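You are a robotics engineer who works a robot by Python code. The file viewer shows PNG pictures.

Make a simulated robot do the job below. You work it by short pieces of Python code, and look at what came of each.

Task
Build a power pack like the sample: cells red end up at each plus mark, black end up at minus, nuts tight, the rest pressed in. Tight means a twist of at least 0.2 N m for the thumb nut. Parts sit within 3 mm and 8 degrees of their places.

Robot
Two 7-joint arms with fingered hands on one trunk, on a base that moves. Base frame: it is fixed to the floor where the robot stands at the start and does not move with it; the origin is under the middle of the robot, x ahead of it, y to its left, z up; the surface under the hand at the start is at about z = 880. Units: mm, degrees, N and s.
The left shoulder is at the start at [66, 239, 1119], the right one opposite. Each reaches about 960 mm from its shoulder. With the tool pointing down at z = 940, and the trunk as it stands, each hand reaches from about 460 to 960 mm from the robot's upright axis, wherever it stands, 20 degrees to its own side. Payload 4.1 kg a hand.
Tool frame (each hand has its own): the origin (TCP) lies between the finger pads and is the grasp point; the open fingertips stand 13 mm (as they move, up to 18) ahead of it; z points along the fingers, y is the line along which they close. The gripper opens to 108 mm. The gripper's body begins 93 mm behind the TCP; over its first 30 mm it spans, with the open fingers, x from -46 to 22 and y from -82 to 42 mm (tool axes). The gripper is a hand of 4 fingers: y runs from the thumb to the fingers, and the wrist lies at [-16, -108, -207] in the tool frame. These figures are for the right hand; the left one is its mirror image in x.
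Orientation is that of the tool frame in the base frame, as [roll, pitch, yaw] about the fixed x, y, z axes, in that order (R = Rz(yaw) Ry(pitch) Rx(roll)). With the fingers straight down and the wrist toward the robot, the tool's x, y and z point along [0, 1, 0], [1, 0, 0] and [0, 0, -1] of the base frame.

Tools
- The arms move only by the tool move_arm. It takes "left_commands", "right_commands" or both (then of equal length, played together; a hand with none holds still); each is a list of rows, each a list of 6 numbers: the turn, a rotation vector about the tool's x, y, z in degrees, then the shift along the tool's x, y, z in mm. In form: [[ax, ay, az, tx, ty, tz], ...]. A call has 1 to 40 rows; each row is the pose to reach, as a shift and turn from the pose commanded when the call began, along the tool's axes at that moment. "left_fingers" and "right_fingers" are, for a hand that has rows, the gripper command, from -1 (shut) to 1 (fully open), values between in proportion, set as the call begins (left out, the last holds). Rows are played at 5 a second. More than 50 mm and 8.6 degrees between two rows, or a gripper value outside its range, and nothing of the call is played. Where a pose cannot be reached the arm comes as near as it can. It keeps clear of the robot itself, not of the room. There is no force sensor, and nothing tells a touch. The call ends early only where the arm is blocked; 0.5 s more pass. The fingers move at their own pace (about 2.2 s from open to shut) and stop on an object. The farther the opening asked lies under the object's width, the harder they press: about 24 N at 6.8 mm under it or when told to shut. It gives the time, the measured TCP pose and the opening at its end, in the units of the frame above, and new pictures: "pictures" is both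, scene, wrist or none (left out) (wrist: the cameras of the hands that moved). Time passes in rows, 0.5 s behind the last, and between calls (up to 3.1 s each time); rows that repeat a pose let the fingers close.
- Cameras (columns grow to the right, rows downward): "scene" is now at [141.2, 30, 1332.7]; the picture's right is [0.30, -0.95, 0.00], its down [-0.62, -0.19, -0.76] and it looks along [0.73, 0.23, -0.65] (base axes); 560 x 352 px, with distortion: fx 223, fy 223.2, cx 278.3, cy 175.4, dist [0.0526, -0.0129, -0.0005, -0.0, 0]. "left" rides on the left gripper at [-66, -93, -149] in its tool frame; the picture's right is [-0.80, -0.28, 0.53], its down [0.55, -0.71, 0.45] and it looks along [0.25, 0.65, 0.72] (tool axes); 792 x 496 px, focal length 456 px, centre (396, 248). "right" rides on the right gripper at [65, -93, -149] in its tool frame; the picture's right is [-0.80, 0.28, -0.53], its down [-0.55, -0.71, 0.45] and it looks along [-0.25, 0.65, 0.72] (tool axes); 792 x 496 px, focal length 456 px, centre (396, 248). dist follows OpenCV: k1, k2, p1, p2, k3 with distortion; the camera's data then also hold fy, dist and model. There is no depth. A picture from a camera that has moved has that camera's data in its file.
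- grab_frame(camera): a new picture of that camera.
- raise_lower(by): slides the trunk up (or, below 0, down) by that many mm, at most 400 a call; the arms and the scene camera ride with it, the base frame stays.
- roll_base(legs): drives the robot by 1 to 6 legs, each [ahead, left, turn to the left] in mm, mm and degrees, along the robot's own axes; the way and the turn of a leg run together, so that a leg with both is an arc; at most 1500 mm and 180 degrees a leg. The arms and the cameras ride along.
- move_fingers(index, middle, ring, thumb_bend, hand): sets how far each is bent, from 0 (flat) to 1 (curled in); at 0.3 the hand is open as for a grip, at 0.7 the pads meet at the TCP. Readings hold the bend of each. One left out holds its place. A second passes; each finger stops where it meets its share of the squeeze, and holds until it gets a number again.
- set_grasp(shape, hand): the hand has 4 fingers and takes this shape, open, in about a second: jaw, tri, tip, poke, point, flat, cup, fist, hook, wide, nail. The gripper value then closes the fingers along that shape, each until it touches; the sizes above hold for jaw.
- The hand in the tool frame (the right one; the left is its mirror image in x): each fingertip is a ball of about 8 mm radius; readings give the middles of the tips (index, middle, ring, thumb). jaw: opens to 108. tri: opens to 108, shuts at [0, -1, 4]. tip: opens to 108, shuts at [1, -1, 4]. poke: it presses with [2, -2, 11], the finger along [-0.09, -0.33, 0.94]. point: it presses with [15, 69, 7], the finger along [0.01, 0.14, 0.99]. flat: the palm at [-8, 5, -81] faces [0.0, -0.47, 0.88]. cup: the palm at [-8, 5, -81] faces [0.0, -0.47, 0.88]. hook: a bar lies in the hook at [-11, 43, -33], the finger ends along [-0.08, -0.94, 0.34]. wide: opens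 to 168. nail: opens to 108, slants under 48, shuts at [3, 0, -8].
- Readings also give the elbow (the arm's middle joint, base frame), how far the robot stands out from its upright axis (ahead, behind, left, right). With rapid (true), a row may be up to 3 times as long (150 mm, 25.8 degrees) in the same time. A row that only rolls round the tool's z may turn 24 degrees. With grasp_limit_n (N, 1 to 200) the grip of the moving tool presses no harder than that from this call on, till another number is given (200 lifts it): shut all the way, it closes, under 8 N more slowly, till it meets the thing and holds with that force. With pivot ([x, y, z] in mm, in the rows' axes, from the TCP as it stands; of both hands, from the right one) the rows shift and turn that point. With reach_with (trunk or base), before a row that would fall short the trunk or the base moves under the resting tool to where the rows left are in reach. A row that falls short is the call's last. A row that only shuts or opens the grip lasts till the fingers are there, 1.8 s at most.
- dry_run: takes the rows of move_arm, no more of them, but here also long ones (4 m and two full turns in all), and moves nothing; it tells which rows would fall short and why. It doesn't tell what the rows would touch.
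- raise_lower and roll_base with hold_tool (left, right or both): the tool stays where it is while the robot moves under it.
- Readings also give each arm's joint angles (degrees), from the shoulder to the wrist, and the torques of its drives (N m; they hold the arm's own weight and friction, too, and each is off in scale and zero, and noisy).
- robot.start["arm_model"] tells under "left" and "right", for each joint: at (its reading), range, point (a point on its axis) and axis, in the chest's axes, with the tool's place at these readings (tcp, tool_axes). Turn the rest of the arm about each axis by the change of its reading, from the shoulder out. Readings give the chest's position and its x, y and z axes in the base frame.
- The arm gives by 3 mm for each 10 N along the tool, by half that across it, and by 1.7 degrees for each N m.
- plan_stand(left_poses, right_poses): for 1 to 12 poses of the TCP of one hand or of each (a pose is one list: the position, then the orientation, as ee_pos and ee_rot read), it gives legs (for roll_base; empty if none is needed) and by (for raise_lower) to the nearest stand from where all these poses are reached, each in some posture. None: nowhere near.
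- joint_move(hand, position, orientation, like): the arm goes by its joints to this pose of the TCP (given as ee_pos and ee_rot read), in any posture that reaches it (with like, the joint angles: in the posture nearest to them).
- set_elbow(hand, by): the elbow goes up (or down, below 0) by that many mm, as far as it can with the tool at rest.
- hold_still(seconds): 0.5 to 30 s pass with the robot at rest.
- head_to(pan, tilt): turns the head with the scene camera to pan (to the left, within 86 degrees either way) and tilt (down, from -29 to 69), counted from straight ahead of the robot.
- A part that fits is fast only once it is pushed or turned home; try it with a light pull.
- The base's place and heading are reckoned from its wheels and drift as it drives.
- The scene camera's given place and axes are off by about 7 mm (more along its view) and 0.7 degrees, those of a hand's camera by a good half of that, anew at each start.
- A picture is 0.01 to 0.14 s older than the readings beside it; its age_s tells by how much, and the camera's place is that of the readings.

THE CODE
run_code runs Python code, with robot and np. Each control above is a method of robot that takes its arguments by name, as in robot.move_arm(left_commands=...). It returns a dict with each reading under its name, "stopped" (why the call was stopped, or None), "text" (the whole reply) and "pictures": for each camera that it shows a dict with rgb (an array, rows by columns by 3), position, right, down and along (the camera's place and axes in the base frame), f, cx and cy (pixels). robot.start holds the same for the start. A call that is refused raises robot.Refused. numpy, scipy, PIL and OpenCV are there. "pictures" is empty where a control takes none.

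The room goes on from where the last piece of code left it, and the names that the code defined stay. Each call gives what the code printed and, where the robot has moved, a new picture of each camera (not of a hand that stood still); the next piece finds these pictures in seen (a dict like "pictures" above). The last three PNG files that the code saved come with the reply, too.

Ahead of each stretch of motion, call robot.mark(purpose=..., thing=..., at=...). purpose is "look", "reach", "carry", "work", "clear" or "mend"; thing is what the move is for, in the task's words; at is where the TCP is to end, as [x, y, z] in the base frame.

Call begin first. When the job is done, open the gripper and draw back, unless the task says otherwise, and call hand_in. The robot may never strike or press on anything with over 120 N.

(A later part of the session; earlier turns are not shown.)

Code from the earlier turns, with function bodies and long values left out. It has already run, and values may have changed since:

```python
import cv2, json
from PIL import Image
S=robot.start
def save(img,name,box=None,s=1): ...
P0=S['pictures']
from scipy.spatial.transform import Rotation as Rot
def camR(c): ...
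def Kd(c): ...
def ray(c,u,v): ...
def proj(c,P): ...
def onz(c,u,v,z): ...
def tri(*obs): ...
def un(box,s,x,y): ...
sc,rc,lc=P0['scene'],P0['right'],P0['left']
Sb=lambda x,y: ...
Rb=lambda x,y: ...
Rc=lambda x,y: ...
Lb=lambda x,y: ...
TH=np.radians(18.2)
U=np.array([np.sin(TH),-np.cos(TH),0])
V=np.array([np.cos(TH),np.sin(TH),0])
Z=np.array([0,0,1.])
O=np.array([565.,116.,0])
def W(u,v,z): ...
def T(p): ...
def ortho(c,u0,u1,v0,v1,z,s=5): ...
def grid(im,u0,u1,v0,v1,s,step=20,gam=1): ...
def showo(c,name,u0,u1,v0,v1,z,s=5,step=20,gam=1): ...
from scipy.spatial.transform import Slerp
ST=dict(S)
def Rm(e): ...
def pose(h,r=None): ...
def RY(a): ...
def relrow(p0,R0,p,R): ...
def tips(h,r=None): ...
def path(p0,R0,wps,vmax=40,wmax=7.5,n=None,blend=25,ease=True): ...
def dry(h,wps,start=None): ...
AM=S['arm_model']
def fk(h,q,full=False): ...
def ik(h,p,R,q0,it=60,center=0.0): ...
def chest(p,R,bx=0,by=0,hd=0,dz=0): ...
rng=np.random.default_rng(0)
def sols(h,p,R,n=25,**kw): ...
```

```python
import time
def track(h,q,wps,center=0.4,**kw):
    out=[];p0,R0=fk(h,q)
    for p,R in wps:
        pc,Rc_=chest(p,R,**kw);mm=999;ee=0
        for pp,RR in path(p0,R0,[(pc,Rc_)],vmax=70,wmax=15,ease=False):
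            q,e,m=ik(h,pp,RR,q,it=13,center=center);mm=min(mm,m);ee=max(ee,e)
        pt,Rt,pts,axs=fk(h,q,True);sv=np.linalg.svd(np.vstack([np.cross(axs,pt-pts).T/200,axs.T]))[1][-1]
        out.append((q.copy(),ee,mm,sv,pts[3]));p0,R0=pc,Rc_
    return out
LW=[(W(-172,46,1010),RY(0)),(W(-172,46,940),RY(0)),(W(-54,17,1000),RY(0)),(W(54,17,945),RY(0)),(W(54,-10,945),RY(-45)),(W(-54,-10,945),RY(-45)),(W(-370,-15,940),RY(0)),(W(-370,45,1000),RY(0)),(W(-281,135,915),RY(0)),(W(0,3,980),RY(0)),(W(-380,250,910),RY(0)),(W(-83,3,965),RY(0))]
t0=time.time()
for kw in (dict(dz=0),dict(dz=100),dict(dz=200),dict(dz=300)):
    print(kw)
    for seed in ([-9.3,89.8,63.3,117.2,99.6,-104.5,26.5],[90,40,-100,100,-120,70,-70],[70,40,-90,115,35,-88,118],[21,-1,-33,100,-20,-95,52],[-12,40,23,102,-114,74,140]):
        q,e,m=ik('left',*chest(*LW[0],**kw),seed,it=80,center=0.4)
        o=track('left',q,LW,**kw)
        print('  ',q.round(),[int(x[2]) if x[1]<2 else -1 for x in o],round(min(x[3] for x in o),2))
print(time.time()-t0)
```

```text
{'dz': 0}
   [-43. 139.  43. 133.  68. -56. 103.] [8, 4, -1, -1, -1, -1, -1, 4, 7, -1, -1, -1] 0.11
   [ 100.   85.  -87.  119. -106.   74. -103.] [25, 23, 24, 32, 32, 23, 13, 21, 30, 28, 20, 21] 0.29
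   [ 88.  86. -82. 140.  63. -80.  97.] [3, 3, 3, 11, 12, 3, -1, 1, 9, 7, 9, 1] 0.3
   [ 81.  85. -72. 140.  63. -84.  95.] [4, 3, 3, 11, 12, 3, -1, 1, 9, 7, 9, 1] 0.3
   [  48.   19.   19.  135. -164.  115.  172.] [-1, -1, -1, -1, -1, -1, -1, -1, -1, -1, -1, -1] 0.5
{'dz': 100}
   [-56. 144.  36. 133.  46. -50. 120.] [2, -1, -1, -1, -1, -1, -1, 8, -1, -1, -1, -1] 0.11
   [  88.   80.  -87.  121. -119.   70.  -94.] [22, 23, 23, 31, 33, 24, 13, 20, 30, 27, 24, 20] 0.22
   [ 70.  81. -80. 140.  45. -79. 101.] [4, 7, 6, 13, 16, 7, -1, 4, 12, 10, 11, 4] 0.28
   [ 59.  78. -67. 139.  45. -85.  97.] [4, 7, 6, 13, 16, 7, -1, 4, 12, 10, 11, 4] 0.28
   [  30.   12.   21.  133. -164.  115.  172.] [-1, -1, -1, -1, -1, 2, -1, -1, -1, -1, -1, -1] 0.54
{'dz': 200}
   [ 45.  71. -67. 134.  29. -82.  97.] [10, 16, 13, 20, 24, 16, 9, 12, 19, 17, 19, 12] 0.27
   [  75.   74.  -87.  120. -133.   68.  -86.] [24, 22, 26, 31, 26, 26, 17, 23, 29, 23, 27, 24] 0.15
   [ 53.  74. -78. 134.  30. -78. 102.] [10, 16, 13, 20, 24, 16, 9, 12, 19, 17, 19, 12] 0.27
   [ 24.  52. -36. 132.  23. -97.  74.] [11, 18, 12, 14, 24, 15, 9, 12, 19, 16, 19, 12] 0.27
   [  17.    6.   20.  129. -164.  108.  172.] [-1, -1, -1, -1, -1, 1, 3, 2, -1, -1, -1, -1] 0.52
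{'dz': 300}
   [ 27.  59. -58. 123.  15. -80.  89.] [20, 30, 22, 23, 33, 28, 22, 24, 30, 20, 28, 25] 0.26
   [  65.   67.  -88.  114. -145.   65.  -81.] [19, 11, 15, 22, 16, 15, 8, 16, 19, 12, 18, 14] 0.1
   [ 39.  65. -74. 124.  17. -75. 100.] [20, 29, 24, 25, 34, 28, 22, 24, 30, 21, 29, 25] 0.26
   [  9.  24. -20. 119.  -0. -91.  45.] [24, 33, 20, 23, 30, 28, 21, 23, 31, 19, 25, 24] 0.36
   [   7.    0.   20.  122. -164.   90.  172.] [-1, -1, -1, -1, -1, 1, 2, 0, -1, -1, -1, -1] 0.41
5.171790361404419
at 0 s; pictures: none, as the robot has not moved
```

```python
RW=[(W(240,30,1030),RY(40)),(W(370,217,910),RY(0)),(W(83,3,965),RY(0)),(W(188,4,915),RY(0)),(W(-40,17,965),RY(0)),(W(260,-47,915),RY(0)),(W(40,-10,965),RY(0)),(W(332,-45,915),RY(0)),(W(-54,-10,965),RY(0)),(W(329,67,915),RY(0)),(W(103,0,940),RY(0)),(W(103,0,940),RY(80)),(W(329,67,915),RY(80))]
def yawrange(h,q,p,**kw):
    res=[]
    for sg in (1,-1):
        qq=q.copy();a=0
        while abs(a)<200:
            q2,e,m=ik(h,*chest(p,RY(a+sg*10),**kw),qq,it=20,center=0.4)
            if e>1 or m<4:break
            qq=q2;a+=sg*10
        res.append(a)
    return res
for kw in (dict(dz=0),dict(dz=120),dict(dz=200),dict(dz=250),dict(dz=300)):
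    print(kw)
    for seed in ([107.8,34.5,-60.6,91,-105,99.6,-103],[41,8,-62,99,9,-87,59]):
        q,e,m=ik('right',*chest(*RW[1],**kw),seed,it=80,center=0.4)
        o=track('right',q,RW[1:]+RW[:1],**kw)
        print('  R',o[1][0].round(),[int(x[2]) if x[1]<2 else -1 for x in o],round(min(x[3] for x in o),2),yawrange('right',o[1][0],W(83,3,965),**kw))
    q,e,m=ik('left',*chest(W(-83,3,965),RY(0),**kw),[21,20,-33,110,-10,-95,52],it=80,center=0.4)
    print('  L',q.round(),round(e),yawrange('left',q,W(-83,3,965),**kw),yawrange('left',q,W(83,3,965),**kw))
```

```text
{'dz': 0}
  R [ 104.   41.  -88.  100. -107.   62. -109.] [-1, 1, 42, 43, 34, 34, 35, 35, 21, 34, -1, -1, -1] 0.03 [30, -150]
  R [ 78.  36. -66. 120.  51. -89.  78.] [50, 23, 22, 23, 14, 14, 15, 15, 25, 22, 22, 33, 39] 0.28 [180, -120]
  L [ 94.  70. -92. 143.  57. -85. 115.] 0 [0, 0] [80, -200]
{'dz': 120}
  R [  98.   35.  -96.   99. -120.   56.  -99.] [-1, 0, 39, 39, 36, 35, 37, 36, 28, 39, -1, -1, -1] 0.03 [40, -200]
  R [ 58.  28. -64. 116.  32. -90.  70.] [41, 25, 28, 28, 20, 20, 20, 20, 30, 27, 27, 40, 37] 0.22 [200, -110]
  L [  23.  -14.   -6.  124.  -30. -111.   12.] 0 [20, 0] [0, -200]
{'dz': 200}
  R [  89.   31.  -97.   96. -130.   55.  -95.] [-1, -1, 29, 30, 26, 26, 28, 26, 32, 30, -1, -1, -1] 0.03 [40, -200]
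  R [ 170.  -23.  -27.    2.  164. -115. -172.] [16, -1, -1, -1, -1, -1, -1, -1, -1, -1, -1, -1, -1] 0.02 [0, 0]
  L [  13.   -4.  -15.  121.  -22. -102.   27.] 0 [50, -200] [30, -200]
{'dz': 250}
  R [  80.   29.  -93.   93. -137.   57.  -98.] [-1, -1, 24, 25, 20, 21, 23, 21, 29, 25, 5, -1, 2] 0.03 [40, -200]
  R [ 61.  30. -86. 106.  24. -70.  84.] [-1, 37, 39, 35, 34, 33, 33, 32, 37, 39, 39, 35, 42] 0.03 [200, -90]
  L [  9.   4. -22. 117. -18. -95.  37.] 0 [60, -200] [40, -200]
{'dz': 300}
  R [ -31.  -21. -147.    8.  -24.  115. -166.] [-1, -1, -1, -1, -1, -1, -1, -1, -1, -1, -1, -1, 47] 0.03 [0, 0]
  R [ 53.  27. -84. 100.  18. -68.  80.] [-1, 37, 45, 32, 40, 40, 40, 30, 38, 46, 46, -1, 47] 0.08 [200, -100]
  L [  7.  11. -28. 113. -14. -89.  48.] 0 [70, -200] [50, -200]
at 0 s; pictures: none, as the robot has not moved
```

```python
dzv=np.array([0,0,-280.])
pL,RL=pose('left');pR,RR_=pose('right')
print(dry('left',[(pL+dzv,RL)]+[(p+dzv,R) for p,R in [(W(-172,46,1010),RY(0)),(W(-172,46,940),RY(0)),(W(-54,17,1000),RY(0)),(W(54,17,945),RY(0)),(W(54,-10,945),RY(-45)),(W(-54,-10,945),RY(-45)),(W(-370,-15,940),RY(0)),(W(-370,45,1000),RY(0)),(W(-281,135,915),RY(0)),(W(0,3,980),RY(0)),(W(-380,250,910),RY(0)),(W(-83,3,965),RY(0))]]))
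def mkcam(h,p,R):
    c0=P0[h];p0,R0=pose(h,S)
    M=R@R0.T@camR(c0);return dict(position=p+R@R0.T@(c0['position']-p0),right=M[:,0],down=M[:,1],along=M[:,2],f=c0['f'],cx=396.,cy=248.)
pts=np.array([W(-83,0,950),W(-54,0,925),W(0,0,925),W(83,0,950),W(188,-46,915),W(258,3,915),W(332,-45,915),W(329,67,915)])
for (u,v,z,a) in ((230,70,1040,20),(230,90,1040,30),(220,100,1030,35),(250,100,1060,35),(200,130,1060,25)):
    c=mkcam('right',W(u,v,z),RY(a));print((u,v,z,a),T(c['position']),proj(c,pts).round().tolist())
    print('   ',dry('right',[(pR+dzv,RR_),(W(u,v,z)+dzv,RY(a))]).split('\n')[0])
```

```text
every row is in reach
left fingertips at the last pose, as now bent (base frame): [[600.0, 206.0, 681.0], [595.0, 224.0, 681.0], [590.0, 241.0, 685.0], [479.0, 183.0, 683.0]]
(230, 70, 1040, 20) [ 198.37  -41.18 1187.06] [[-275.0, -45.0], [-206.0, 50.0], [-129.0, 138.0], [-18.0, 247.0], [30.0, 525.0], [231.0, 542.0], [257.0, 776.0], [394.0, 532.0]]
    every row is in reach
(230, 90, 1040, 30) [ 218.16  -24.98 1187.06] [[-175.0, -65.0], [-134.0, 23.0], [-88.0, 106.0], [-20.0, 217.0], [-37.0, 506.0], [169.0, 564.0], [140.0, 849.0], [351.0, 586.0]]
    right hand would fall short: row 2 (row 2: joint 7 at its end (1 is at the shoulder); short by 31.0 mm and 6.0 degrees; another posture of the arm reaches the last pose; with reach_with the robot looks for a place from which the rows are in reach)
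(220, 100, 1030, 35) [ 218.23  -15.58 1177.06] [[-129.0, -75.0], [-98.0, 11.0], [-65.0, 94.0], [-14.0, 207.0], [-66.0, 512.0], [145.0, 593.0], [79.0, 929.0], [340.0, 633.0]]
    every row is in reach
(250, 100, 1060, 35) [ 248.23  -15.58 1207.06] [[-129.0, -63.0], [-101.0, 14.0], [-72.0, 88.0], [-28.0, 187.0], [-75.0, 449.0], [111.0, 526.0], [48.0, 794.0], [290.0, 571.0]]
    right hand would fall short: row 2 (row 2: joint 7 at its end (1 is at the shoulder); short by 53.0 mm and 12.0 degrees; another posture of the arm reaches the last pose; with reach_with the robot looks for a place from which the rows are in reach)
(200, 130, 1060, 25) [ 178.18   16.49 1207.06] [[-350.0, 39.0], [-280.0, 133.0], [-214.0, 229.0], [-127.0, 367.0], [-116.0, 700.0], [129.0, 712.0], [114.0, 1044.0], [330.0, 690.0]]
    right hand would fall short: row 2 (row 2: joint 7 at its end (1 is at the shoulder); short by 20.0 mm and 4.0 degrees; another posture of the arm reaches the last pose; with reach_with the robot looks for a place from which the rows are in reach)
at 0 s; pictures: scene
```

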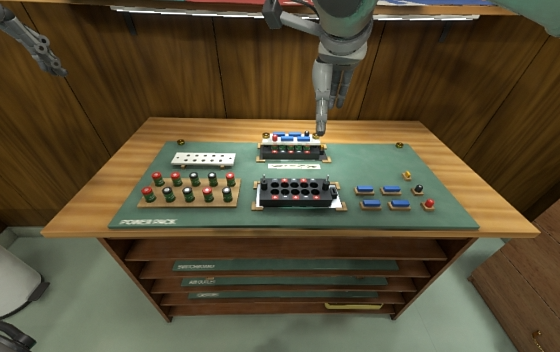

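```python
qR0=np.array(S['right_joint angles'])
qR1=track('right',qR0,[(pR,RR_)],center=0.1,dz=280)[0][0];print(qR1.round())
c_t=RR_.T@(P0['right']['position']-pR);Rct=RR_.T@camR(P0['right'])
best=[]
for a in range(-10,61,10):
  for tv in range(0,71,10):   # fingers lean toward -u
    for tu in range(-10,51,15): # fingers lean toward +v
      R=Rot.from_rotvec(V*np.radians(tv)).as_matrix()@Rot.from_rotvec(U*np.radians(tu)).as_matrix()@RY(a)
      for px in ((190,250),(190,150),(250,200)):
        d=R@Rct@np.array([(px[0]-396)/456,(px[1]-248)/456,1]);d/=np.linalg.norm(d)
        D=350;cp=W(0,3,945)-d*D;p=cp-R@c_t
        hp=T(p+np.array([[9,65,10],[-28,65,10],[-7,-65,10],[-16,-108,-207],[65,-93,-149],[0,40,-90]])@R.T)
        if hp[:,0].min()<185 or hp[:,2].min()<985: continue
        el=np.degrees(np.arcsin(-d[2]));az=np.degrees(np.arctan2(-d@U,d@V))
        if el>42: continue
        q,e,m=ik('right',*chest(p,R,dz=280),qR1,it=40,center=0.3)
        if e<1 and m>15: best.append((round(m),a,tv,tu,px,round(el),round(az),T(p).round().tolist(),q.round().tolist(),round(np.degrees(Rot.from_matrix(R@RR_.T).magnitude()))))
best.sort(key=lambda b:b[-1])
for b in best[:25]:print(b)
```

```text
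[  95.   28.  -85.  101. -122.   80.  -82.]
at 0 s; pictures: none, as the robot has not moved
```

```python
best=[];cnt=0
for a in range(-30,61,15):
  for tv in range(0,71,10):
    for tu in range(-25,51,15):
      R=Rot.from_rotvec(V*np.radians(tv)).as_matrix()@Rot.from_rotvec(U*np.radians(tu)).as_matrix()@RY(a)
      for px in ((150,250),(170,130),(260,150)):
       for D in (360,430):
        d=R@Rct@np.array([(px[0]-396)/456,(px[1]-248)/456,1]);d/=np.linalg.norm(d)
        cp=W(0,3,945)-d*D;p=cp-R@c_t
        hp=T(p+np.array([[9,65,10],[-28,65,10],[-7,-65,10],[-16,-108,-207],[65,-93,-149],[0,40,-90]])@R.T)
        if hp[:,0].min()<175 or hp[:,2].min()<985: continue
        el=np.degrees(np.arcsin(-d[2]));az=np.degrees(np.arctan2(-d@U,d@V))
        cnt+=1
        q,e,m=ik('right',*chest(p,R,dz=280),qR1,it=40,center=0.3)
        if e<1 and m>8: best.append((round(m),a,tv,tu,px,D,round(el),round(az),T(p).round().tolist(),q.round().tolist(),round(np.degrees(Rot.from_matrix(R@RR_.T).magnitude()))))
print(cnt,len(best))
best.sort(key=lambda b:b[-1])
for b in best[:30]:print(b)
```

```text
162 102
(22, 0, 20, 5, (150, 250), 430, 48, 41, [204.0, -111.0, 1110.0], [66.0, 69.0, -75.0, 122.0, -130.0, 41.0, -105.0], 27)
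(17, 0, 20, 5, (170, 130), 430, 35, 35, [221.0, -178.0, 1037.0], [38.0, 70.0, -57.0, 127.0, -139.0, 42.0, -114.0], 27)
(33, 0, 20, -10, (150, 250), 430, 57, 60, [212.0, -49.0, 1130.0], [77.0, 61.0, -84.0, 99.0, -91.0, 42.0, -139.0], 30)
(40, 0, 20, -10, (170, 130), 360, 45, 49, [198.0, -98.0, 1027.0], [75.0, 58.0, -97.0, 104.0, -107.0, 30.0, -124.0], 30)
(34, 0, 20, -10, (170, 130), 430, 45, 49, [235.0, -130.0, 1076.0], [76.0, 69.0, -94.0, 110.0, -100.0, 31.0, -132.0], 30)
(18, -15, 30, 5, (150, 250), 430, 45, 40, [204.0, -143.0, 1084.0], [53.0, 69.0, -67.0, 126.0, -133.0, 45.0, -90.0], 31)
(43, -15, 20, -25, (170, 130), 430, 61, 57, [204.0, -109.0, 1135.0], [79.0, 59.0, -82.0, 101.0, -88.0, 62.0, -126.0], 32)
(41, -15, 30, -10, (150, 250), 430, 54, 59, [219.0, -80.0, 1110.0], [72.0, 65.0, -83.0, 103.0, -93.0, 40.0, -123.0], 32)
(27, -15, 30, -10, (170, 130), 430, 44, 45, [215.0, -169.0, 1064.0], [68.0, 71.0, -88.0, 117.0, -109.0, 35.0, -110.0], 32)
(29, 0, 10, -25, (170, 130), 430, 62, 61, [214.0, -73.0, 1142.0], [80.0, 55.0, -81.0, 94.0, -87.0, 64.0, -143.0], 34)
(35, 0, 30, 5, (150, 250), 360, 41, 48, [191.0, -75.0, 1026.0], [53.0, 60.0, -73.0, 107.0, -129.0, 26.0, -113.0], 35)
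(30, 0, 30, 5, (150, 250), 430, 41, 48, [230.0, -111.0, 1072.0], [60.0, 71.0, -80.0, 114.0, -123.0, 21.0, -113.0], 35)
(28, 15, 10, 5, (170, 130), 360, 39, 42, [203.0, -87.0, 1029.0], [63.0, 60.0, -80.0, 112.0, -136.0, 35.0, -124.0], 35)
(24, 15, 10, 5, (170, 130), 430, 39, 42, [239.0, -127.0, 1072.0], [68.0, 71.0, -84.0, 120.0, -131.0, 32.0, -124.0], 35)
(19, 15, 10, -10, (170, 130), 360, 49, 55, [206.0, -53.0, 1047.0], [78.0, 55.0, -95.0, 95.0, -93.0, 32.0, -153.0], 37)
(13, 15, 10, -10, (170, 130), 430, 49, 55, [244.0, -80.0, 1100.0], [74.0, 64.0, -86.0, 101.0, -90.0, 39.0, -159.0], 37)
(17, 0, 30, -10, (150, 250), 360, 48, 66, [198.0, -29.0, 1039.0], [58.0, 53.0, -73.0, 87.0, -86.0, 37.0, -155.0], 38)
(14, 0, 30, -10, (150, 250), 430, 48, 66, [241.0, -49.0, 1091.0], [54.0, 60.0, -63.0, 92.0, -84.0, 44.0, -158.0], 38)
(13, 0, 30, -10, (170, 130), 430, 38, 54, [254.0, -130.0, 1034.0], [47.0, 68.0, -69.0, 101.0, -86.0, 34.0, -159.0], 38)
(30, 0, 30, -10, (260, 150), 430, 42, 43, [196.0, -161.0, 1062.0], [73.0, 69.0, -98.0, 114.0, -99.0, 20.0, -131.0], 38)
(19, 0, 30, 20, (150, 250), 430, 31, 34, [211.0, -165.0, 1040.0], [5.0, 54.0, -25.0, 125.0, -142.0, 36.0, -132.0], 38)
(15, 15, 10, 20, (170, 130), 430, 27, 33, [232.0, -166.0, 1034.0], [15.0, 62.0, -35.0, 128.0, -149.0, 38.0, -143.0], 38)
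(35, 15, 20, 5, (150, 250), 430, 45, 50, [224.0, -73.0, 1106.0], [85.0, 67.0, -104.0, 109.0, -116.0, 12.0, -125.0], 38)
(34, 15, 20, 5, (170, 130), 430, 32, 47, [257.0, -127.0, 1029.0], [66.0, 71.0, -94.0, 110.0, -126.0, 11.0, -129.0], 38)
(21, 15, 20, 5, (260, 150), 430, 33, 35, [201.0, -172.0, 1035.0], [45.0, 70.0, -68.0, 123.0, -134.0, 29.0, -127.0], 38)
(47, -30, 30, -25, (150, 250), 430, 65, 85, [199.0, -33.0, 1148.0], [79.0, 51.0, -79.0, 84.0, -81.0, 68.0, -124.0], 39)
(12, 0, 20, -25, (150, 250), 430, 61, 88, [214.0, 17.0, 1135.0], [71.0, 44.0, -66.0, 71.0, -83.0, 69.0, -160.0], 39)
(18, 0, 20, -25, (170, 130), 360, 53, 68, [206.0, -57.0, 1046.0], [65.0, 50.0, -76.0, 85.0, -86.0, 56.0, -154.0], 39)
(16, 0, 20, -25, (170, 130), 430, 53, 68, [245.0, -73.0, 1102.0], [65.0, 57.0, -70.0, 89.0, -83.0, 62.0, -156.0], 39)
(27, -15, 30, -25, (150, 250), 360, 58, 85, [188.0, -9.0, 1062.0], [67.0, 44.0, -73.0, 74.0, -83.0, 60.0, -145.0], 40)
at 0 s; pictures: none, as the robot has not moved
```

```python
SHOTS=[]
def upd(r,tag=''):
    global ST
    if 'left_ee_pos' in r or 'right_ee_pos' in r:
        ST={**ST,**{k:v for k,v in r.items() if k!='pictures'}}
    for k,c in (r.get('pictures') or {}).items():
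        c=dict(c);c['cam']=k;c['tag']=tag;c['st']=dict(ST);c['id']=len(SHOTS);SHOTS.append(c)
    if r.get('stopped'): print('STOPPED',r['stopped'])
    return r
for k in ('scene','right','left'):
    c=dict(P0[k]);c.update(cam=k,tag='start',st=dict(S),id=len(SHOTS));SHOTS.append(c)
def grab(k,tag=''):
    upd(robot.grab_frame(camera=k),tag);return SHOTS[-1]
def yawof(R): return (np.degrees(np.arctan2(-R[:,1]@U,R[:,1]@V)))
def show(h):
    p,R=pose(h);print(h,'t',ST['t'],'uvz',T(p),'yaw %.2f'%yawof(R),'zaxis',(np.array([R[:,2]@U,R[:,2]@V])*57.3),'w',ST[h+'_gripper_width'],'tips',ST[h+'_fingertips'],'q',ST[h+'_joint angles'],'chest',ST['chest position'])
robot.mark(purpose='reach',thing='first black cell',at=list(W(-221,46,1010)))
r=upd(robot.raise_lower(by=280,hold_tool='both'));print(r['text'])
r=upd(robot.set_grasp(shape='tip',hand='left'));show('left');show('right')
for k in ('scene','right','left'):
    c=grab(k,'raised')
    if k!='scene':
        p,R=pose(k);print(R.T@(c['position']-p),(R.T@camR(c)).T.round(4).tolist())
```

```text
t: 4.7
left_ee_pos: [386.5, 551.9, 1203.2]
left_ee_rot: [180.0, 0.1, 90.1]
left_gripper_width: 107.6
left_shape: jaw
left_bend: [0.3, 0.3, 0.3, 0.3]
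left_fingertips: [[-9.1, 60.5, 4.1], [10.0, 62.1, 4.0], [28.2, 61.6, -0.9], [6.7, -60.9, 2.1]]
left_joint angles: [-21.3, 59.0, 42.0, 135.7, 69.4, -87.1, 17.5]
left_joint torques: [4.27, 15.48, 8.21, 2.75, -0.98, 0.87, -0.06]
left_elbow: [-17.1, 571.8, 1227.6]
right_ee_pos: [559.0, 70.2, 1146.9]
right_ee_rot: [-179.9, 0.1, 90.0]
right_gripper_width: 107.7
right_shape: jaw
right_bend: [0.3, 0.3, 0.3, 0.3]
right_fingertips: [[9.0, 60.9, 3.7], [-9.9, 62.5, 4.6], [-28.0, 61.9, -0.2], [-7.1, -62.1, 2.4]]
right_joint angles: [87.2, 27.9, -76.3, 102.2, -127.3, 87.7, -86.8]
right_joint torques: [23.25, 7.54, 10.59, 1.08, 0.05, 0.06, 0.08]
right_elbow: [473.9, -276.0, 1418.0]
trunk travel left (down, up): [-905.0, 35.0]
robot x, y, heading: [2.8, -1.8, 0.1]
stands out: [640.0, 289.0, 653.0, 331.0]
chest position: [4.6, 2.6, 1396.2]
chest axes: [[1.0, 0.0, -0.003], [0.0, 1.0, -0.0022], [0.003, 0.0022, 1.0]]
head pan, tilt: [17.3, 40.1]
left t 5.6 uvz [-469.88  -33.52 1203.7 ] yaw -18.10 zaxis [ 0.1  -0.03] w 101.0 tips [[-0.5, 61.2, 3.1], [10.1, -3.8, -46.1], [28.0, -9.0, -56.2], [6.7, -60.9, 2.1]] q [-21.3, 59.0, 42.1, 135.7, 69.5, -87.1, 17.5] chest [4.5, 2.6, 1396.2]
right t 5.6 uvz [  41.73  -20.04 1147.4 ] yaw -18.20 zaxis [ 0.06 -0.13] w 107.7 tips [[9.0, 60.9, 3.7], [-9.9, 62.5, 4.6], [-28.0, 61.9, -0.2], [-7.1, -62.1, 2.4]] q [87.2, 27.9, -76.3, 102.3, -127.3, 87.7, -86.8] chest [4.5, 2.6, 1396.2]
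[  64.24  -93.76 -147.85] [[-0.7976, 0.283, -0.5327], [-0.5495, -0.7053, 0.4479], [-0.249, 0.65, 0.718]]
[ -63.5   -92.71 -147.79] [[-0.7968, -0.2856, 0.5325], [0.551, -0.7051, 0.4463], [0.2481, 0.649, 0.7192]]
at 6 s; pictures: scene, left
```

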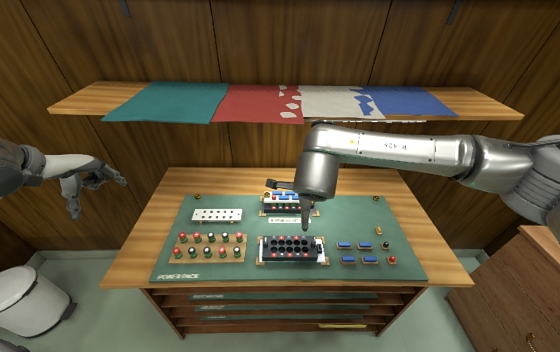

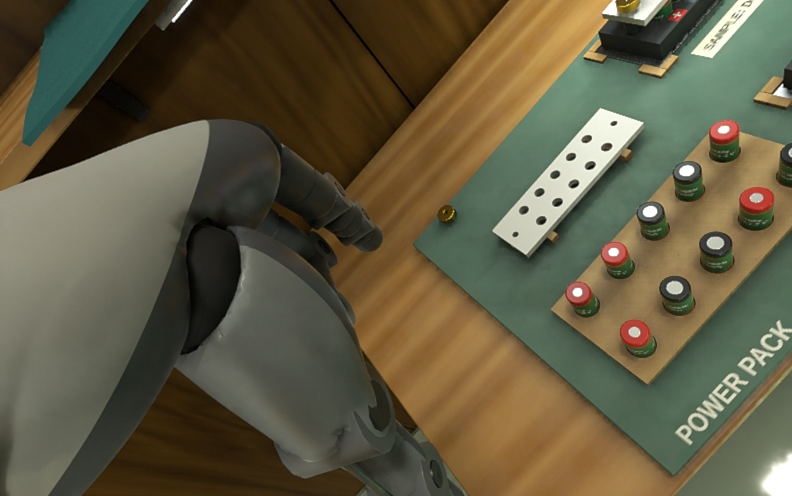

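```python
for c in SHOTS:
    if c['cam']!='scene':
        h=c['cam'];print(c['id'],h,c['position'],c['st'][h+'_ee_pos'],c['st'][h+'_ee_rot'],np.array(c['along'])*100)
def flow(a,b,pts):
    ga=cv2.cvtColor(a['rgb'],cv2.COLOR_RGB2GRAY);gb=cv2.cvtColor(b['rgb'],cv2.COLOR_RGB2GRAY)
    p=np.float32(pts).reshape(-1,1,2);q,st,_=cv2.calcOpticalFlowPyrLK(ga,gb,p,None,winSize=(21,21));return q[:,0]
for a,b,pts,zz in ((SHOTS[1],SHOTS[4],[(86,428),(175,438),(252,447),(163,337),(235,351),(195,130),(318,156)],925),(SHOTS[2],SHOTS[5],[(578,292),(635,332),(724,129),(757,197),(516,234),(614,123)],940)):
    q=flow(a,b,pts);pred=proj(b,[onz(a,*p,zz) for p in pts])
    print((q-np.array(pts)).T,'\npred',(pred-np.array(pts)).T)
r=robot.grab_frame(camera='right');print(r['text'],r['pictures']['right']['position'])
```

```text
1 right [ 464.8  136.2 1294.8] [558.2, 68.2, 1147.7] [-179.9, 0.1, 90.0] [ 64.88 -25.03 -71.86]
2 left [ 293.6  488.8 1351.5] [387.4, 553.1, 1203.4] [180.0, 0.1, 90.1] [ 64.93  24.87 -71.87]
4 right [ 465.5  134.6 1295.3] [559.0, 70.1, 1147.4] [-179.9, 0.1, 90.0] [ 64.87 -25.02 -71.87]
5 left [ 293.8  488.5 1351.6] [386.4, 551.9, 1203.7] [180.0, 0.1, 90.1] [ 64.86  24.8  -71.97]
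[[ 0.61  0.5   0.42  0.54  0.45  0.55  0.58]
 [-0.23 -0.24 -0.2  -0.28 -0.24 -0.29 -0.25]] 
pred [[-3.53 -3.19 -2.91 -2.77 -2.54 -1.7  -1.36]
 [-0.72 -0.5  -0.32 -0.67 -0.48 -0.8  -0.46]]
[[-0.73 -0.9  -0.75 -0.87 -0.64 -0.66]
 [ 0.12  0.19  0.4   0.41  0.14  0.15]] 
pred [[-0.84 -0.95 -0.94 -1.07 -0.73 -0.76]
 [ 0.2   0.22  0.38  0.39  0.16  0.25]]
taken [ 465.5  134.6 1295.4]
at 8 s; pictures: none, as the robot has not moved
```

```python
CMD={'left':(np.array([386.8,552.3,1203.4]),Rm([180,0.1,90.1])),'right':(np.array([558.6,69.2,1147.5]),Rm([-179.9,0.1,90.0]))}
def gv(w): return float(np.clip(w/54-1,-1,1))
def play(rows,tag='',pictures='wrist',w=None,**kw):
    """rows: {hand:[(p,R),...]} in the commanded base frame; w: {hand: opening mm}"""
    n=max(len(v) for v in rows.values());a={}
    for h,v in rows.items():
        v=list(v)+[v[-1]]*(n-len(v));p0,R0=CMD[h]
        a[h+'_commands']=[[float(x) for x in relrow(p0,R0,np.array(p),R)] for p,R in v]
        if w and h in w and w[h] is not None: a[h+'_fingers']=gv(w[h])
    r=robot.move_arm(pictures=pictures,**a,**kw)
    for h,v in rows.items(): CMD[h]=(np.array(v[-1][0]),v[-1][1])
    n0=len(SHOTS);upd(r,tag)
    for c in SHOTS[n0:]: c['cmd']=dict(CMD)
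    for h in rows:
        p,R=pose(h);e=p-CMD[h][0];er=Rot.from_matrix(R@CMD[h][1].T).as_rotvec(degrees=True)
        print(f"{h} n={n} t={ST['t']} cmd {T(CMD[h][0])} yaw {yawof(CMD[h][1]):.1f} err {np.array([e@U,e@V,e[2]])} {np.array([er@U,er@V,er[2]])} w={ST[h+'_gripper_width']} tips {ST[h+'_fingertips'][0]} {ST[h+'_fingertips'][3]} q {np.round(ST[h+'_joint angles']).astype(int).tolist()}")
    extra=[l for l in r['text'].split('\n') if not l.startswith(('t:','left_','right_','trunk','robot x','stands','chest','head'))]
    if extra: print(extra)
    return r
def go(h,wps,w=None,tag='',hold=0,pictures='wrist',vmax=40,wmax=7.5,n=None,blend=25,ease=True,**kw):
    rows=path(*CMD[h],wps,vmax=vmax,wmax=wmax,n=n,blend=blend,ease=ease);rows+=[rows[-1]]*hold
    return play({h:rows},tag,pictures,{h:w},**kw)
def last(k): return [c for c in SHOTS if c['cam']==k][-1]
Rw=Rot.from_rotvec(V*np.radians(25)).as_matrix()@RY(5)
d=Rw@Rct@np.array([(150-396)/456,(215-248)/456,1]);d/=np.linalg.norm(d)
pw=W(0,3,945)-d*410-Rw@c_t;print(T(pw),T(pw+Rw@c_t))
print(dry('right',[(pw,Rw)]));
rl=path(*CMD['left'],[(W(-221,46,1010),RY(-10))],n=11);rr=path(*CMD['right'],[(pw,Rw)],n=11)
if 'every row' in dry('right',[(pw,Rw)]):
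    robot.mark(purpose='reach',thing='first black cell',at=list(W(-221,46,1010)))
    play({'left':rl,'right':rr},'pre1','both',{'left':40})
```

```text
[ 227.24  -87.92 1063.11] [ 235.63 -187.13 1221.46]
every row is in reach
right fingertips at the last pose, as now bent (base frame): [[603.0, -97.0, 1067.0], [611.0, -112.0, 1059.0], [618.0, -129.0, 1055.0], [497.0, -158.0, 1057.0]]
left n=11 t=13.7 cmd [-221.   46. 1010.] yaw -10.0 err [-0.96 -1.34  1.  ] [ 0.05  0.3  -0.4 ] w=38.9 tips [-0.2, 27.1, 4.1] [1.5, -28.1, 3.1] q [5, 39, -18, 125, 15, -84, 43]
right n=11 t=13.7 cmd [ 227.24  -87.92 1063.11] yaw 4.5 err [ 1.76 -2.21  1.89] [ 0.14  0.22 -0.09] w=107.7 tips [9.0, 60.9, 3.7] [-7.1, -62.1, 2.4] q [67, 67, -88, 107, -107, 20, -133]
["left joints allow a turn about the tool's z of: [250.0, -90.0]", "right joints allow a turn about the tool's z of: [340.0, 0.0]"]
at 14 s; pictures: scene, right, left
```

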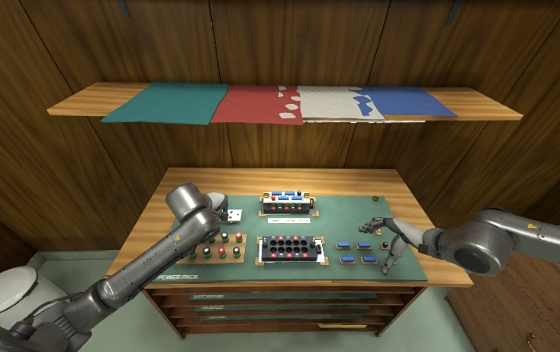

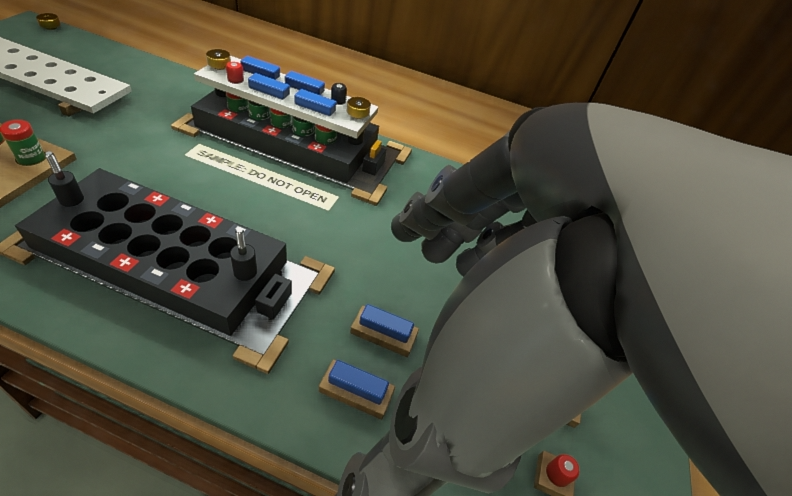

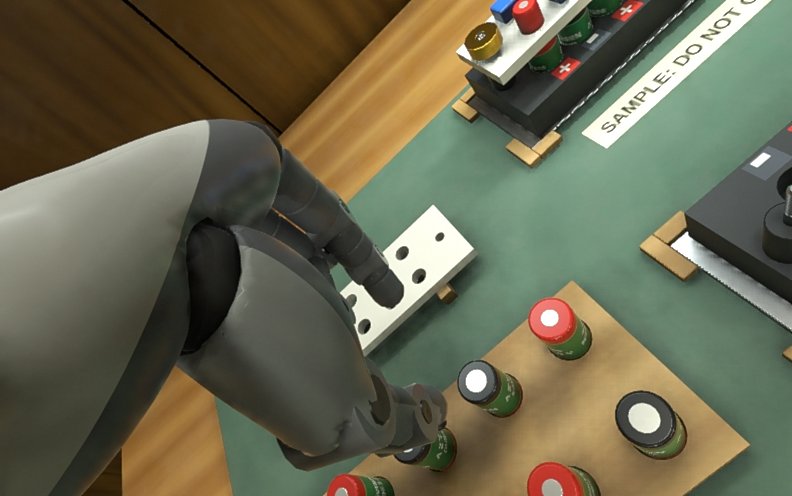

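```python
def zoom(c,name,box,s,pts=None,gam=1,step=20):
    im=cv2.resize(c['rgb'][box[1]:box[3],box[0]:box[2]],None,fx=s,fy=s,interpolation=cv2.INTER_CUBIC)
    im=(255*(im/255.)**gam).astype(np.uint8).copy()
    for x in range(-(-box[0]//step)*step,box[2],step):
        X=int((x-box[0]+.5)*s);cv2.line(im,(X,0),(X,8),(255,255,0),1);cv2.putText(im,str(x),(X+2,18),0,0.4,(255,255,0),1)
    for y in range(-(-box[1]//step)*step,box[3],step):
        Y=int((y-box[1]+.5)*s);cv2.line(im,(0,Y),(8,Y),(255,255,0),1);cv2.putText(im,str(y),(10,Y+4),0,0.4,(255,255,0),1)
    if pts is not None:
        for p in np.atleast_2d(pts):
            if np.all(np.abs(p)<5000): cv2.circle(im,(int(((p[0]-box[0]+.5)*s-.5)*16),int(((p[1]-box[1]+.5)*s-.5)*16)),20,(255,0,255),-1,cv2.LINE_AA,4)
    if name: Image.fromarray(im).save(name)
    return im
print([(c['id'],c['cam'],c['tag']) for c in SHOTS])
r2,l2=last('right'),last('left')
zoom(r2,'a.png',(0,110,350,380),4,gam=.7)
zoom(r2,'b.png',(160,30,420,220),5,gam=.8)
zoom(l2,'c.png',(320,190,700,496),3.5,proj(l2,tips('left')),gam=.7)
for h,c in (('right',r2),('left',l2)):
    p,R=pose(h);print(R.T@(c['position']-p),(R.T@camR(c)).T.round(4).tolist())
```

```text
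[(0, 'scene', 'start'), (1, 'right', 'start'), (2, 'left', 'start'), (3, 'scene', 'raised'), (4, 'right', 'raised'), (5, 'left', 'raised'), (6, 'scene', 'pre1'), (7, 'right', 'pre1'), (8, 'left', 'pre1')]
[  66.55  -92.35 -146.37] [[-0.7974, 0.2845, -0.5322], [-0.5494, -0.707, 0.4452], [-0.2496, 0.6474, 0.7201]]
[ -65.04  -93.5  -149.34] [[-0.7988, -0.2812, 0.5318], [0.5472, -0.707, 0.448], [0.25, 0.6488, 0.7187]]
at 14 s; pictures: a.png, b.png, c.png
```

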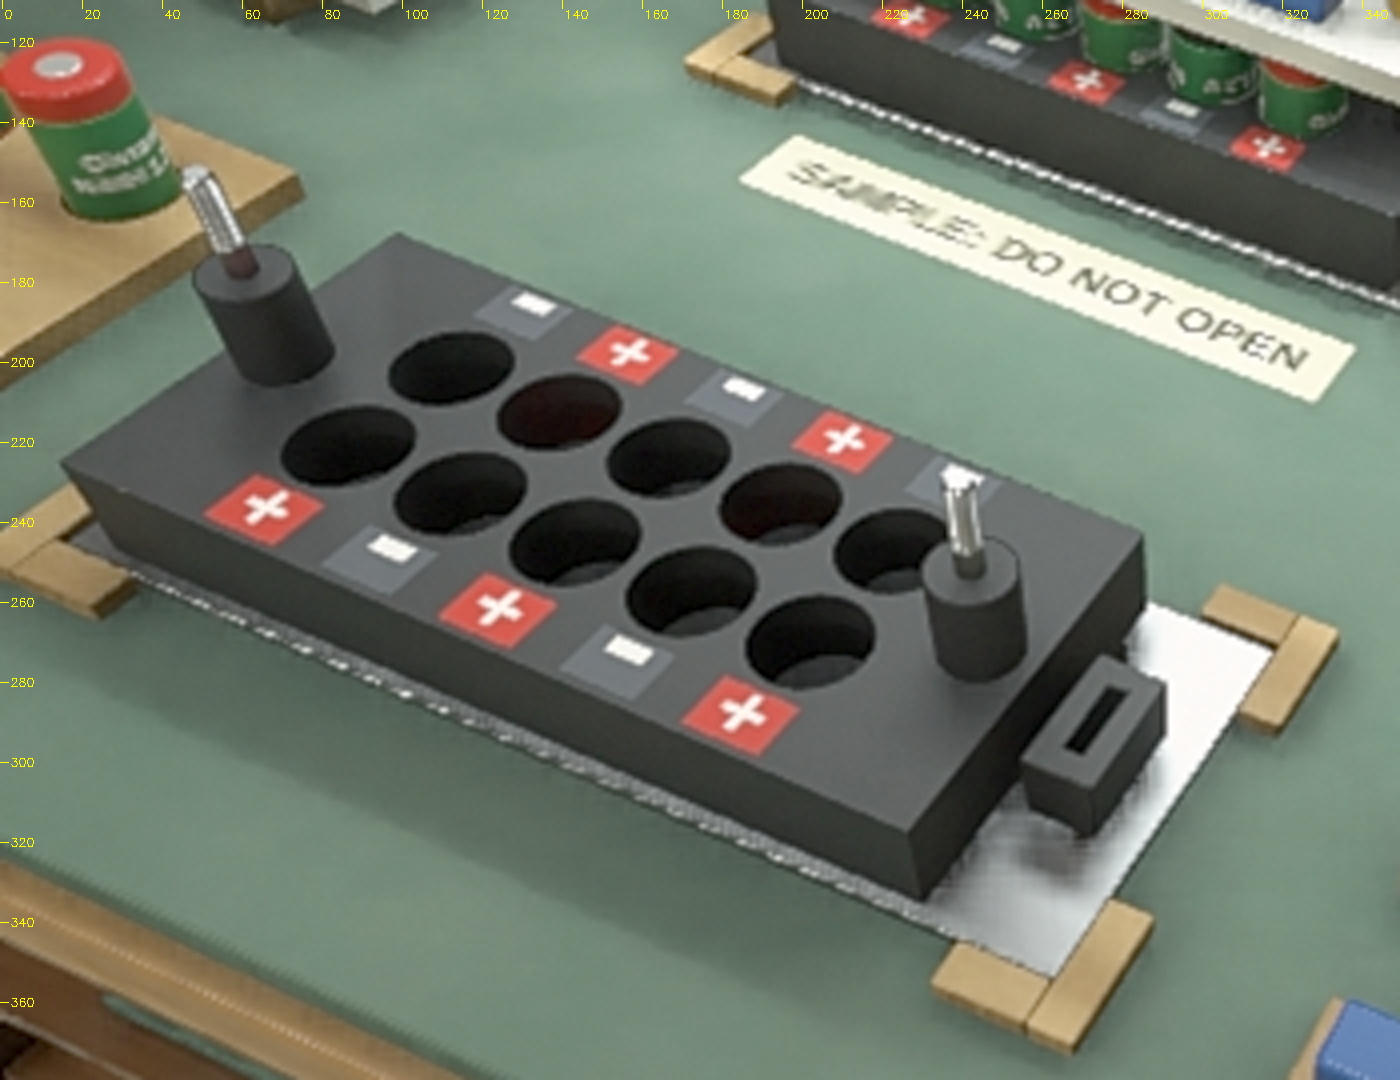

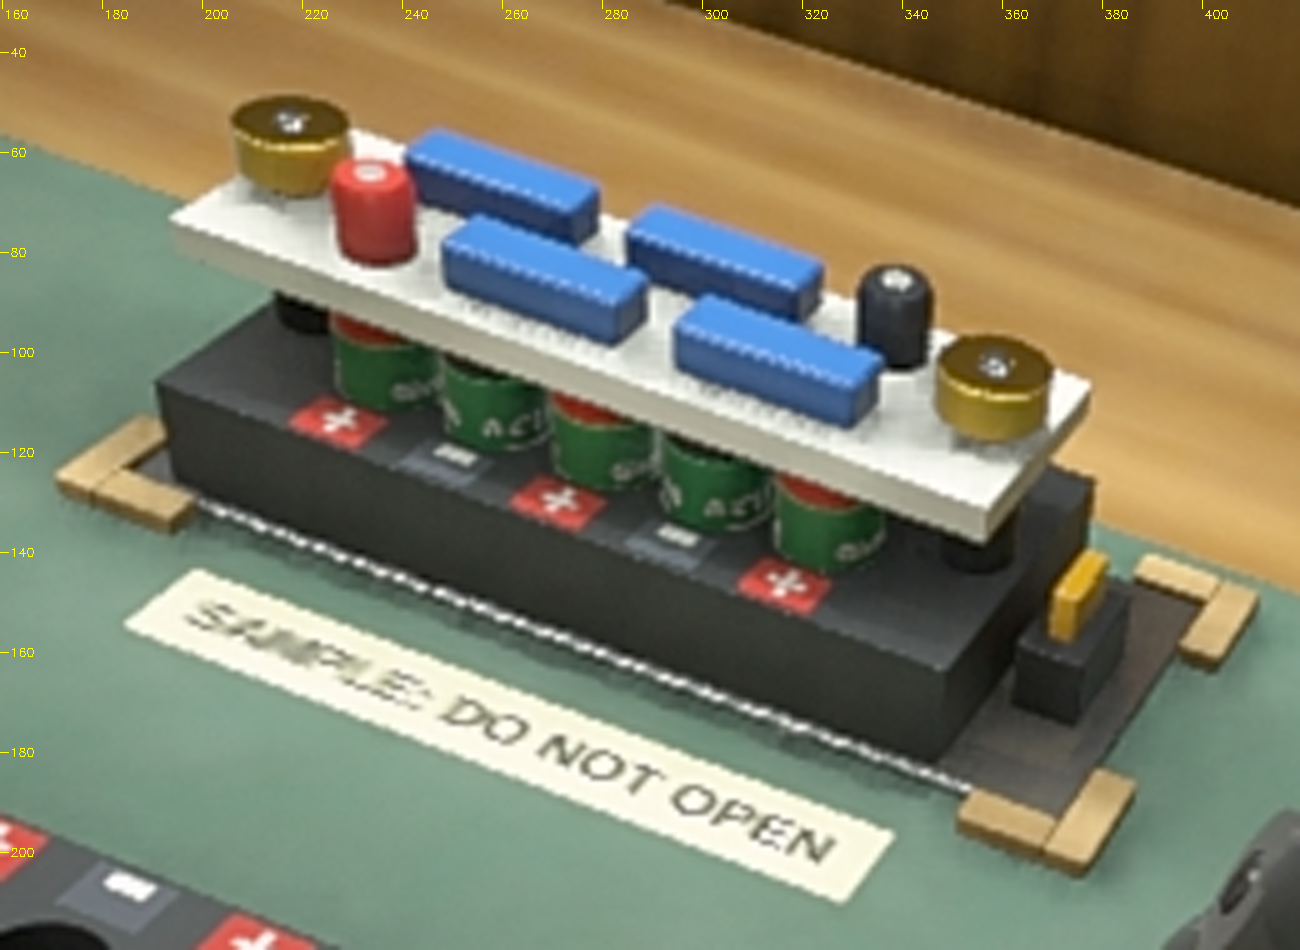

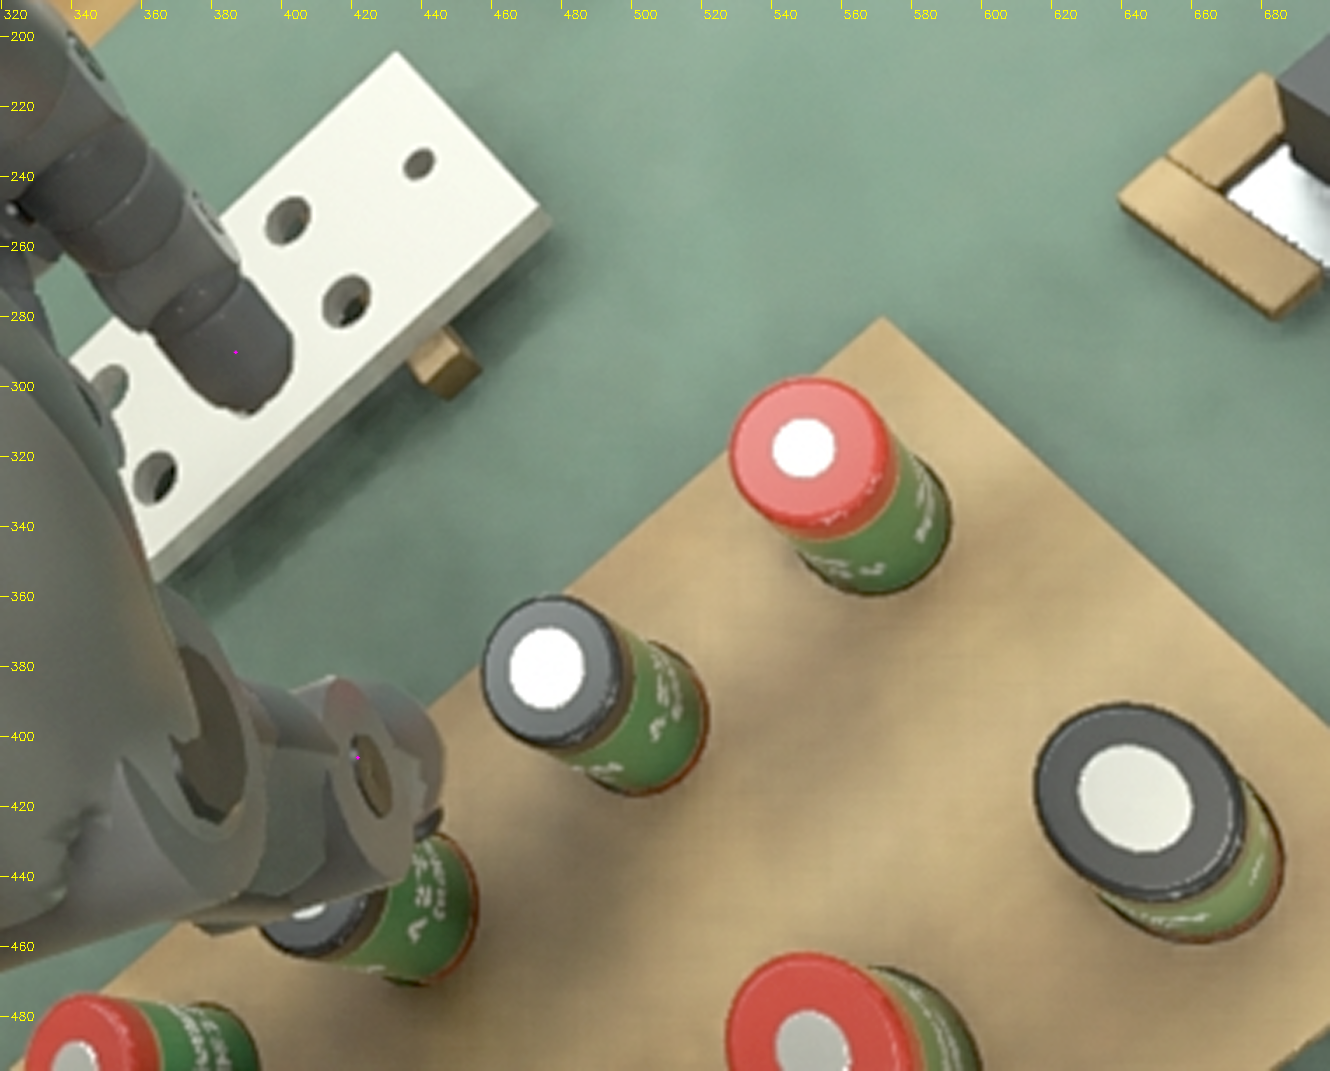

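```python
from scipy import ndimage as ndi
def patch(c,P,half,s=6):
    t=T(P);return ortho(c,t[0]-half,t[0]+half,t[1]-half,t[1]+half,t[2],s).astype(float),t
def blob(c,px,z,r,kind='bright',s=6,ch=2,ret=False):
    """centroid of a bright or dark spot of radius ~r mm lying flat at height z"""
    P=onz(c,*px,z)
    for it in range(2):
        half=np.ceil(r*1.6+1);im,t=patch(c,P,half,s);n=im.shape[0]
        g=im[...,ch] if ch is not None else im.mean(2)
        if kind=='dark': g=-g
        yy,xx=np.mgrid[:n,:im.shape[1]];d=np.hypot(xx-(n-1)/2,yy-(n-1)/2)/s
        hi=np.percentile(g[d<r*.5],70);lo=np.median(g[(d>r*1.15)&(d<r*1.15+1.2)])
        m=(g>(hi+lo)/2)&(d<r*1.35);lab,k=ndi.label(m)
        if k==0: return None
        cnt=[((lab==i+1)&(d<r)).sum() for i in range(k)];m=ndi.binary_fill_holes(lab==np.argmax(cnt)+1)
        cy,cx=ndi.center_of_mass(m)
        P=W(t[0]-half+(cx+.5)/s,t[1]+half-(cy+.5)/s,z)
    q=proj(c,P)[0];dia=2*np.sqrt(m.sum()/np.pi)/s
    return (q,dia,P) if ret else q
OBS={}
def ob(i,name,px,sig=0.5): OBS[(i,name)]=(np.array(px,float),sig)
def obb(i,name,px,z,r,kind='bright',sig=0.25,**k):
    q,dia,_=blob(SHOTS[i],px,z,r,kind,ret=True,**k)
    if np.linalg.norm(q-px)>3: print('far',i,name,px,q)
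    ob(i,name,q,sig);return dia
A7=lambda x,y:un((0,110),4,x,y);B7=lambda x,y:un((160,30),5,x,y);C8=lambda x,y:un((320,190),3.5,x,y)
rb=lambda x,y:Rb(x,y)[1:];rcx=lambda x,y:Rc(x,y)[1:];lb=lambda x,y:Lb(x,y)[1:];sb=lambda x,y:Sb(x,y)[1:]
for n,a,b in (('pN1',(303,519),(267,508)),('pN3',(615,555),(501,608)),('pN5',(882,585),(743,713)),('pF2',(571,200),(629,352)),('pF4',(822,251),(844,440))):
    obb(1,n,rcx(*a),922,4.5,ch=1);obb(7,n,A7(*b),922,4.5,ch=1)
for n,a,b in (('mF1',(435,159),(533,304)),('mF3',(704,214),(743,389)),('mN2',(469,523),(392,548)),('mN4',(756,556),(628,651))):
    obb(1,n,rcx(*a),922,4.5);obb(7,n,A7(*b),922,4.5)
obb(8,'mF1',(761,160),922,4.5)
for n,a,b,c_ in (('sp1',(393,440),(340,419),(567,69)),('sp3',(634,523),(559,500),(627,11)),('sp5',(852,597),(785,583),None)):
    obb(1,n,rb(*a),922,4.5,ch=1,sig=.35);obb(7,n,B7(*b),922,4.5,ch=1,sig=.35)
    if c_: obb(8,n,c_,922,4.5,ch=1,sig=.4)
for n,a,b in (('sred',(461,239),(369,171)),('sblk',(952,345),(896,278))):
    ob(1,n,rb(*a),.4);ob(7,n,B7(*b),.4)
for n,a,b in (('labNL',(195,668),(123,623)),('labFL',(232,577),(198,568)),('labFR',(944,794),(896,834)),('labNR',(934,877),(843,903)),('slidNL',(213,263),(168,217)),('slidNR',(1050,568),(990,512)),('shNL',(179,401),(156,381)),('shNR',(995,676),(945,671))):
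    ob(1,n,rb(*a));ob(7,n,B7(*b))
for n,a,b in (('hNL',(13,541),(62,463)),('hFL',(216,92),(399,232)),('hFR',(1101,278),(1143,534)),('hNR',(1059,641),(908,832)),('studL',(196,237),(196,175)),('studR',(1113,401),(958,478))):
    ob(1,n,rcx(*a),.6);ob(7,n,A7(*b),.6)
for n,a in dict(cF1=(553,742),cF2=(680,602),cF3=(807,461),cF4=(936,316),cF5=(1065,172),cN1=(753,882),cN2=(894,726),cN3=(1037,569),cN4=(1181,411)).items(): obb(2,n,lb(*a),941,6 if n in('cF3','cF4','cN2','cN3') else 4.5)
for n,a in dict(cF4=(547,668),cF5=(804,447),cN5=(1135,797)).items(): print(n,obb(8,n,C8(*a),941,4.5 if n=='cF5' else 6))
obb(7,'cF5',A7(58,66),941,4.5,sig=.4)
for n,a in dict(lidL=(336,540),lidR=(681,151)).items(): obb(2,n,lb(*a),918,3.5,'dark')
obb(8,'lidR',C8(419,164),918,3.5,'dark');obb(7,'lidR',(103,92),918,3.5,'dark',sig=.4)
for n,a in dict(lF1=(366,454),lF2=(420,392),lF3=(476,330),lF4=(531,268),lF5=(586,206),lN1=(426,491),lN2=(483,427),lN3=(540,363),lN4=(598,298),lN5=(656,233)).items(): obb(2,n,lb(*a),918,5.5,'dark')
for n,a in dict(lF5=(288,220),lN5=(346,301),lN3=(155,478)).items(): obb(8,n,C8(*a),918,5.5,'dark')
ob(2,'lidFR',lb(634,98));ob(2,'lidNR',lb(787,148));ob(8,'lidFR',C8(396,51));ob(8,'lidNR',C8(540,205));ob(8,'trayFR',C8(883,317));ob(7,'trayFR',A7(298,175))
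zoom(l2,'a.png',(440,0,792,290),4,gam=.7)
zoom(r2,'b.png',(0,0,160,170),7,gam=.8)
zoom(SHOTS[2],'c.png',(570,0,792,130),6,gam=.8)
```

```text
cF4 11.550203897600243
cF5 8.699828583453764
cN5 11.691724091568888
at 14 s; pictures: a.png, b.png, c.png
```

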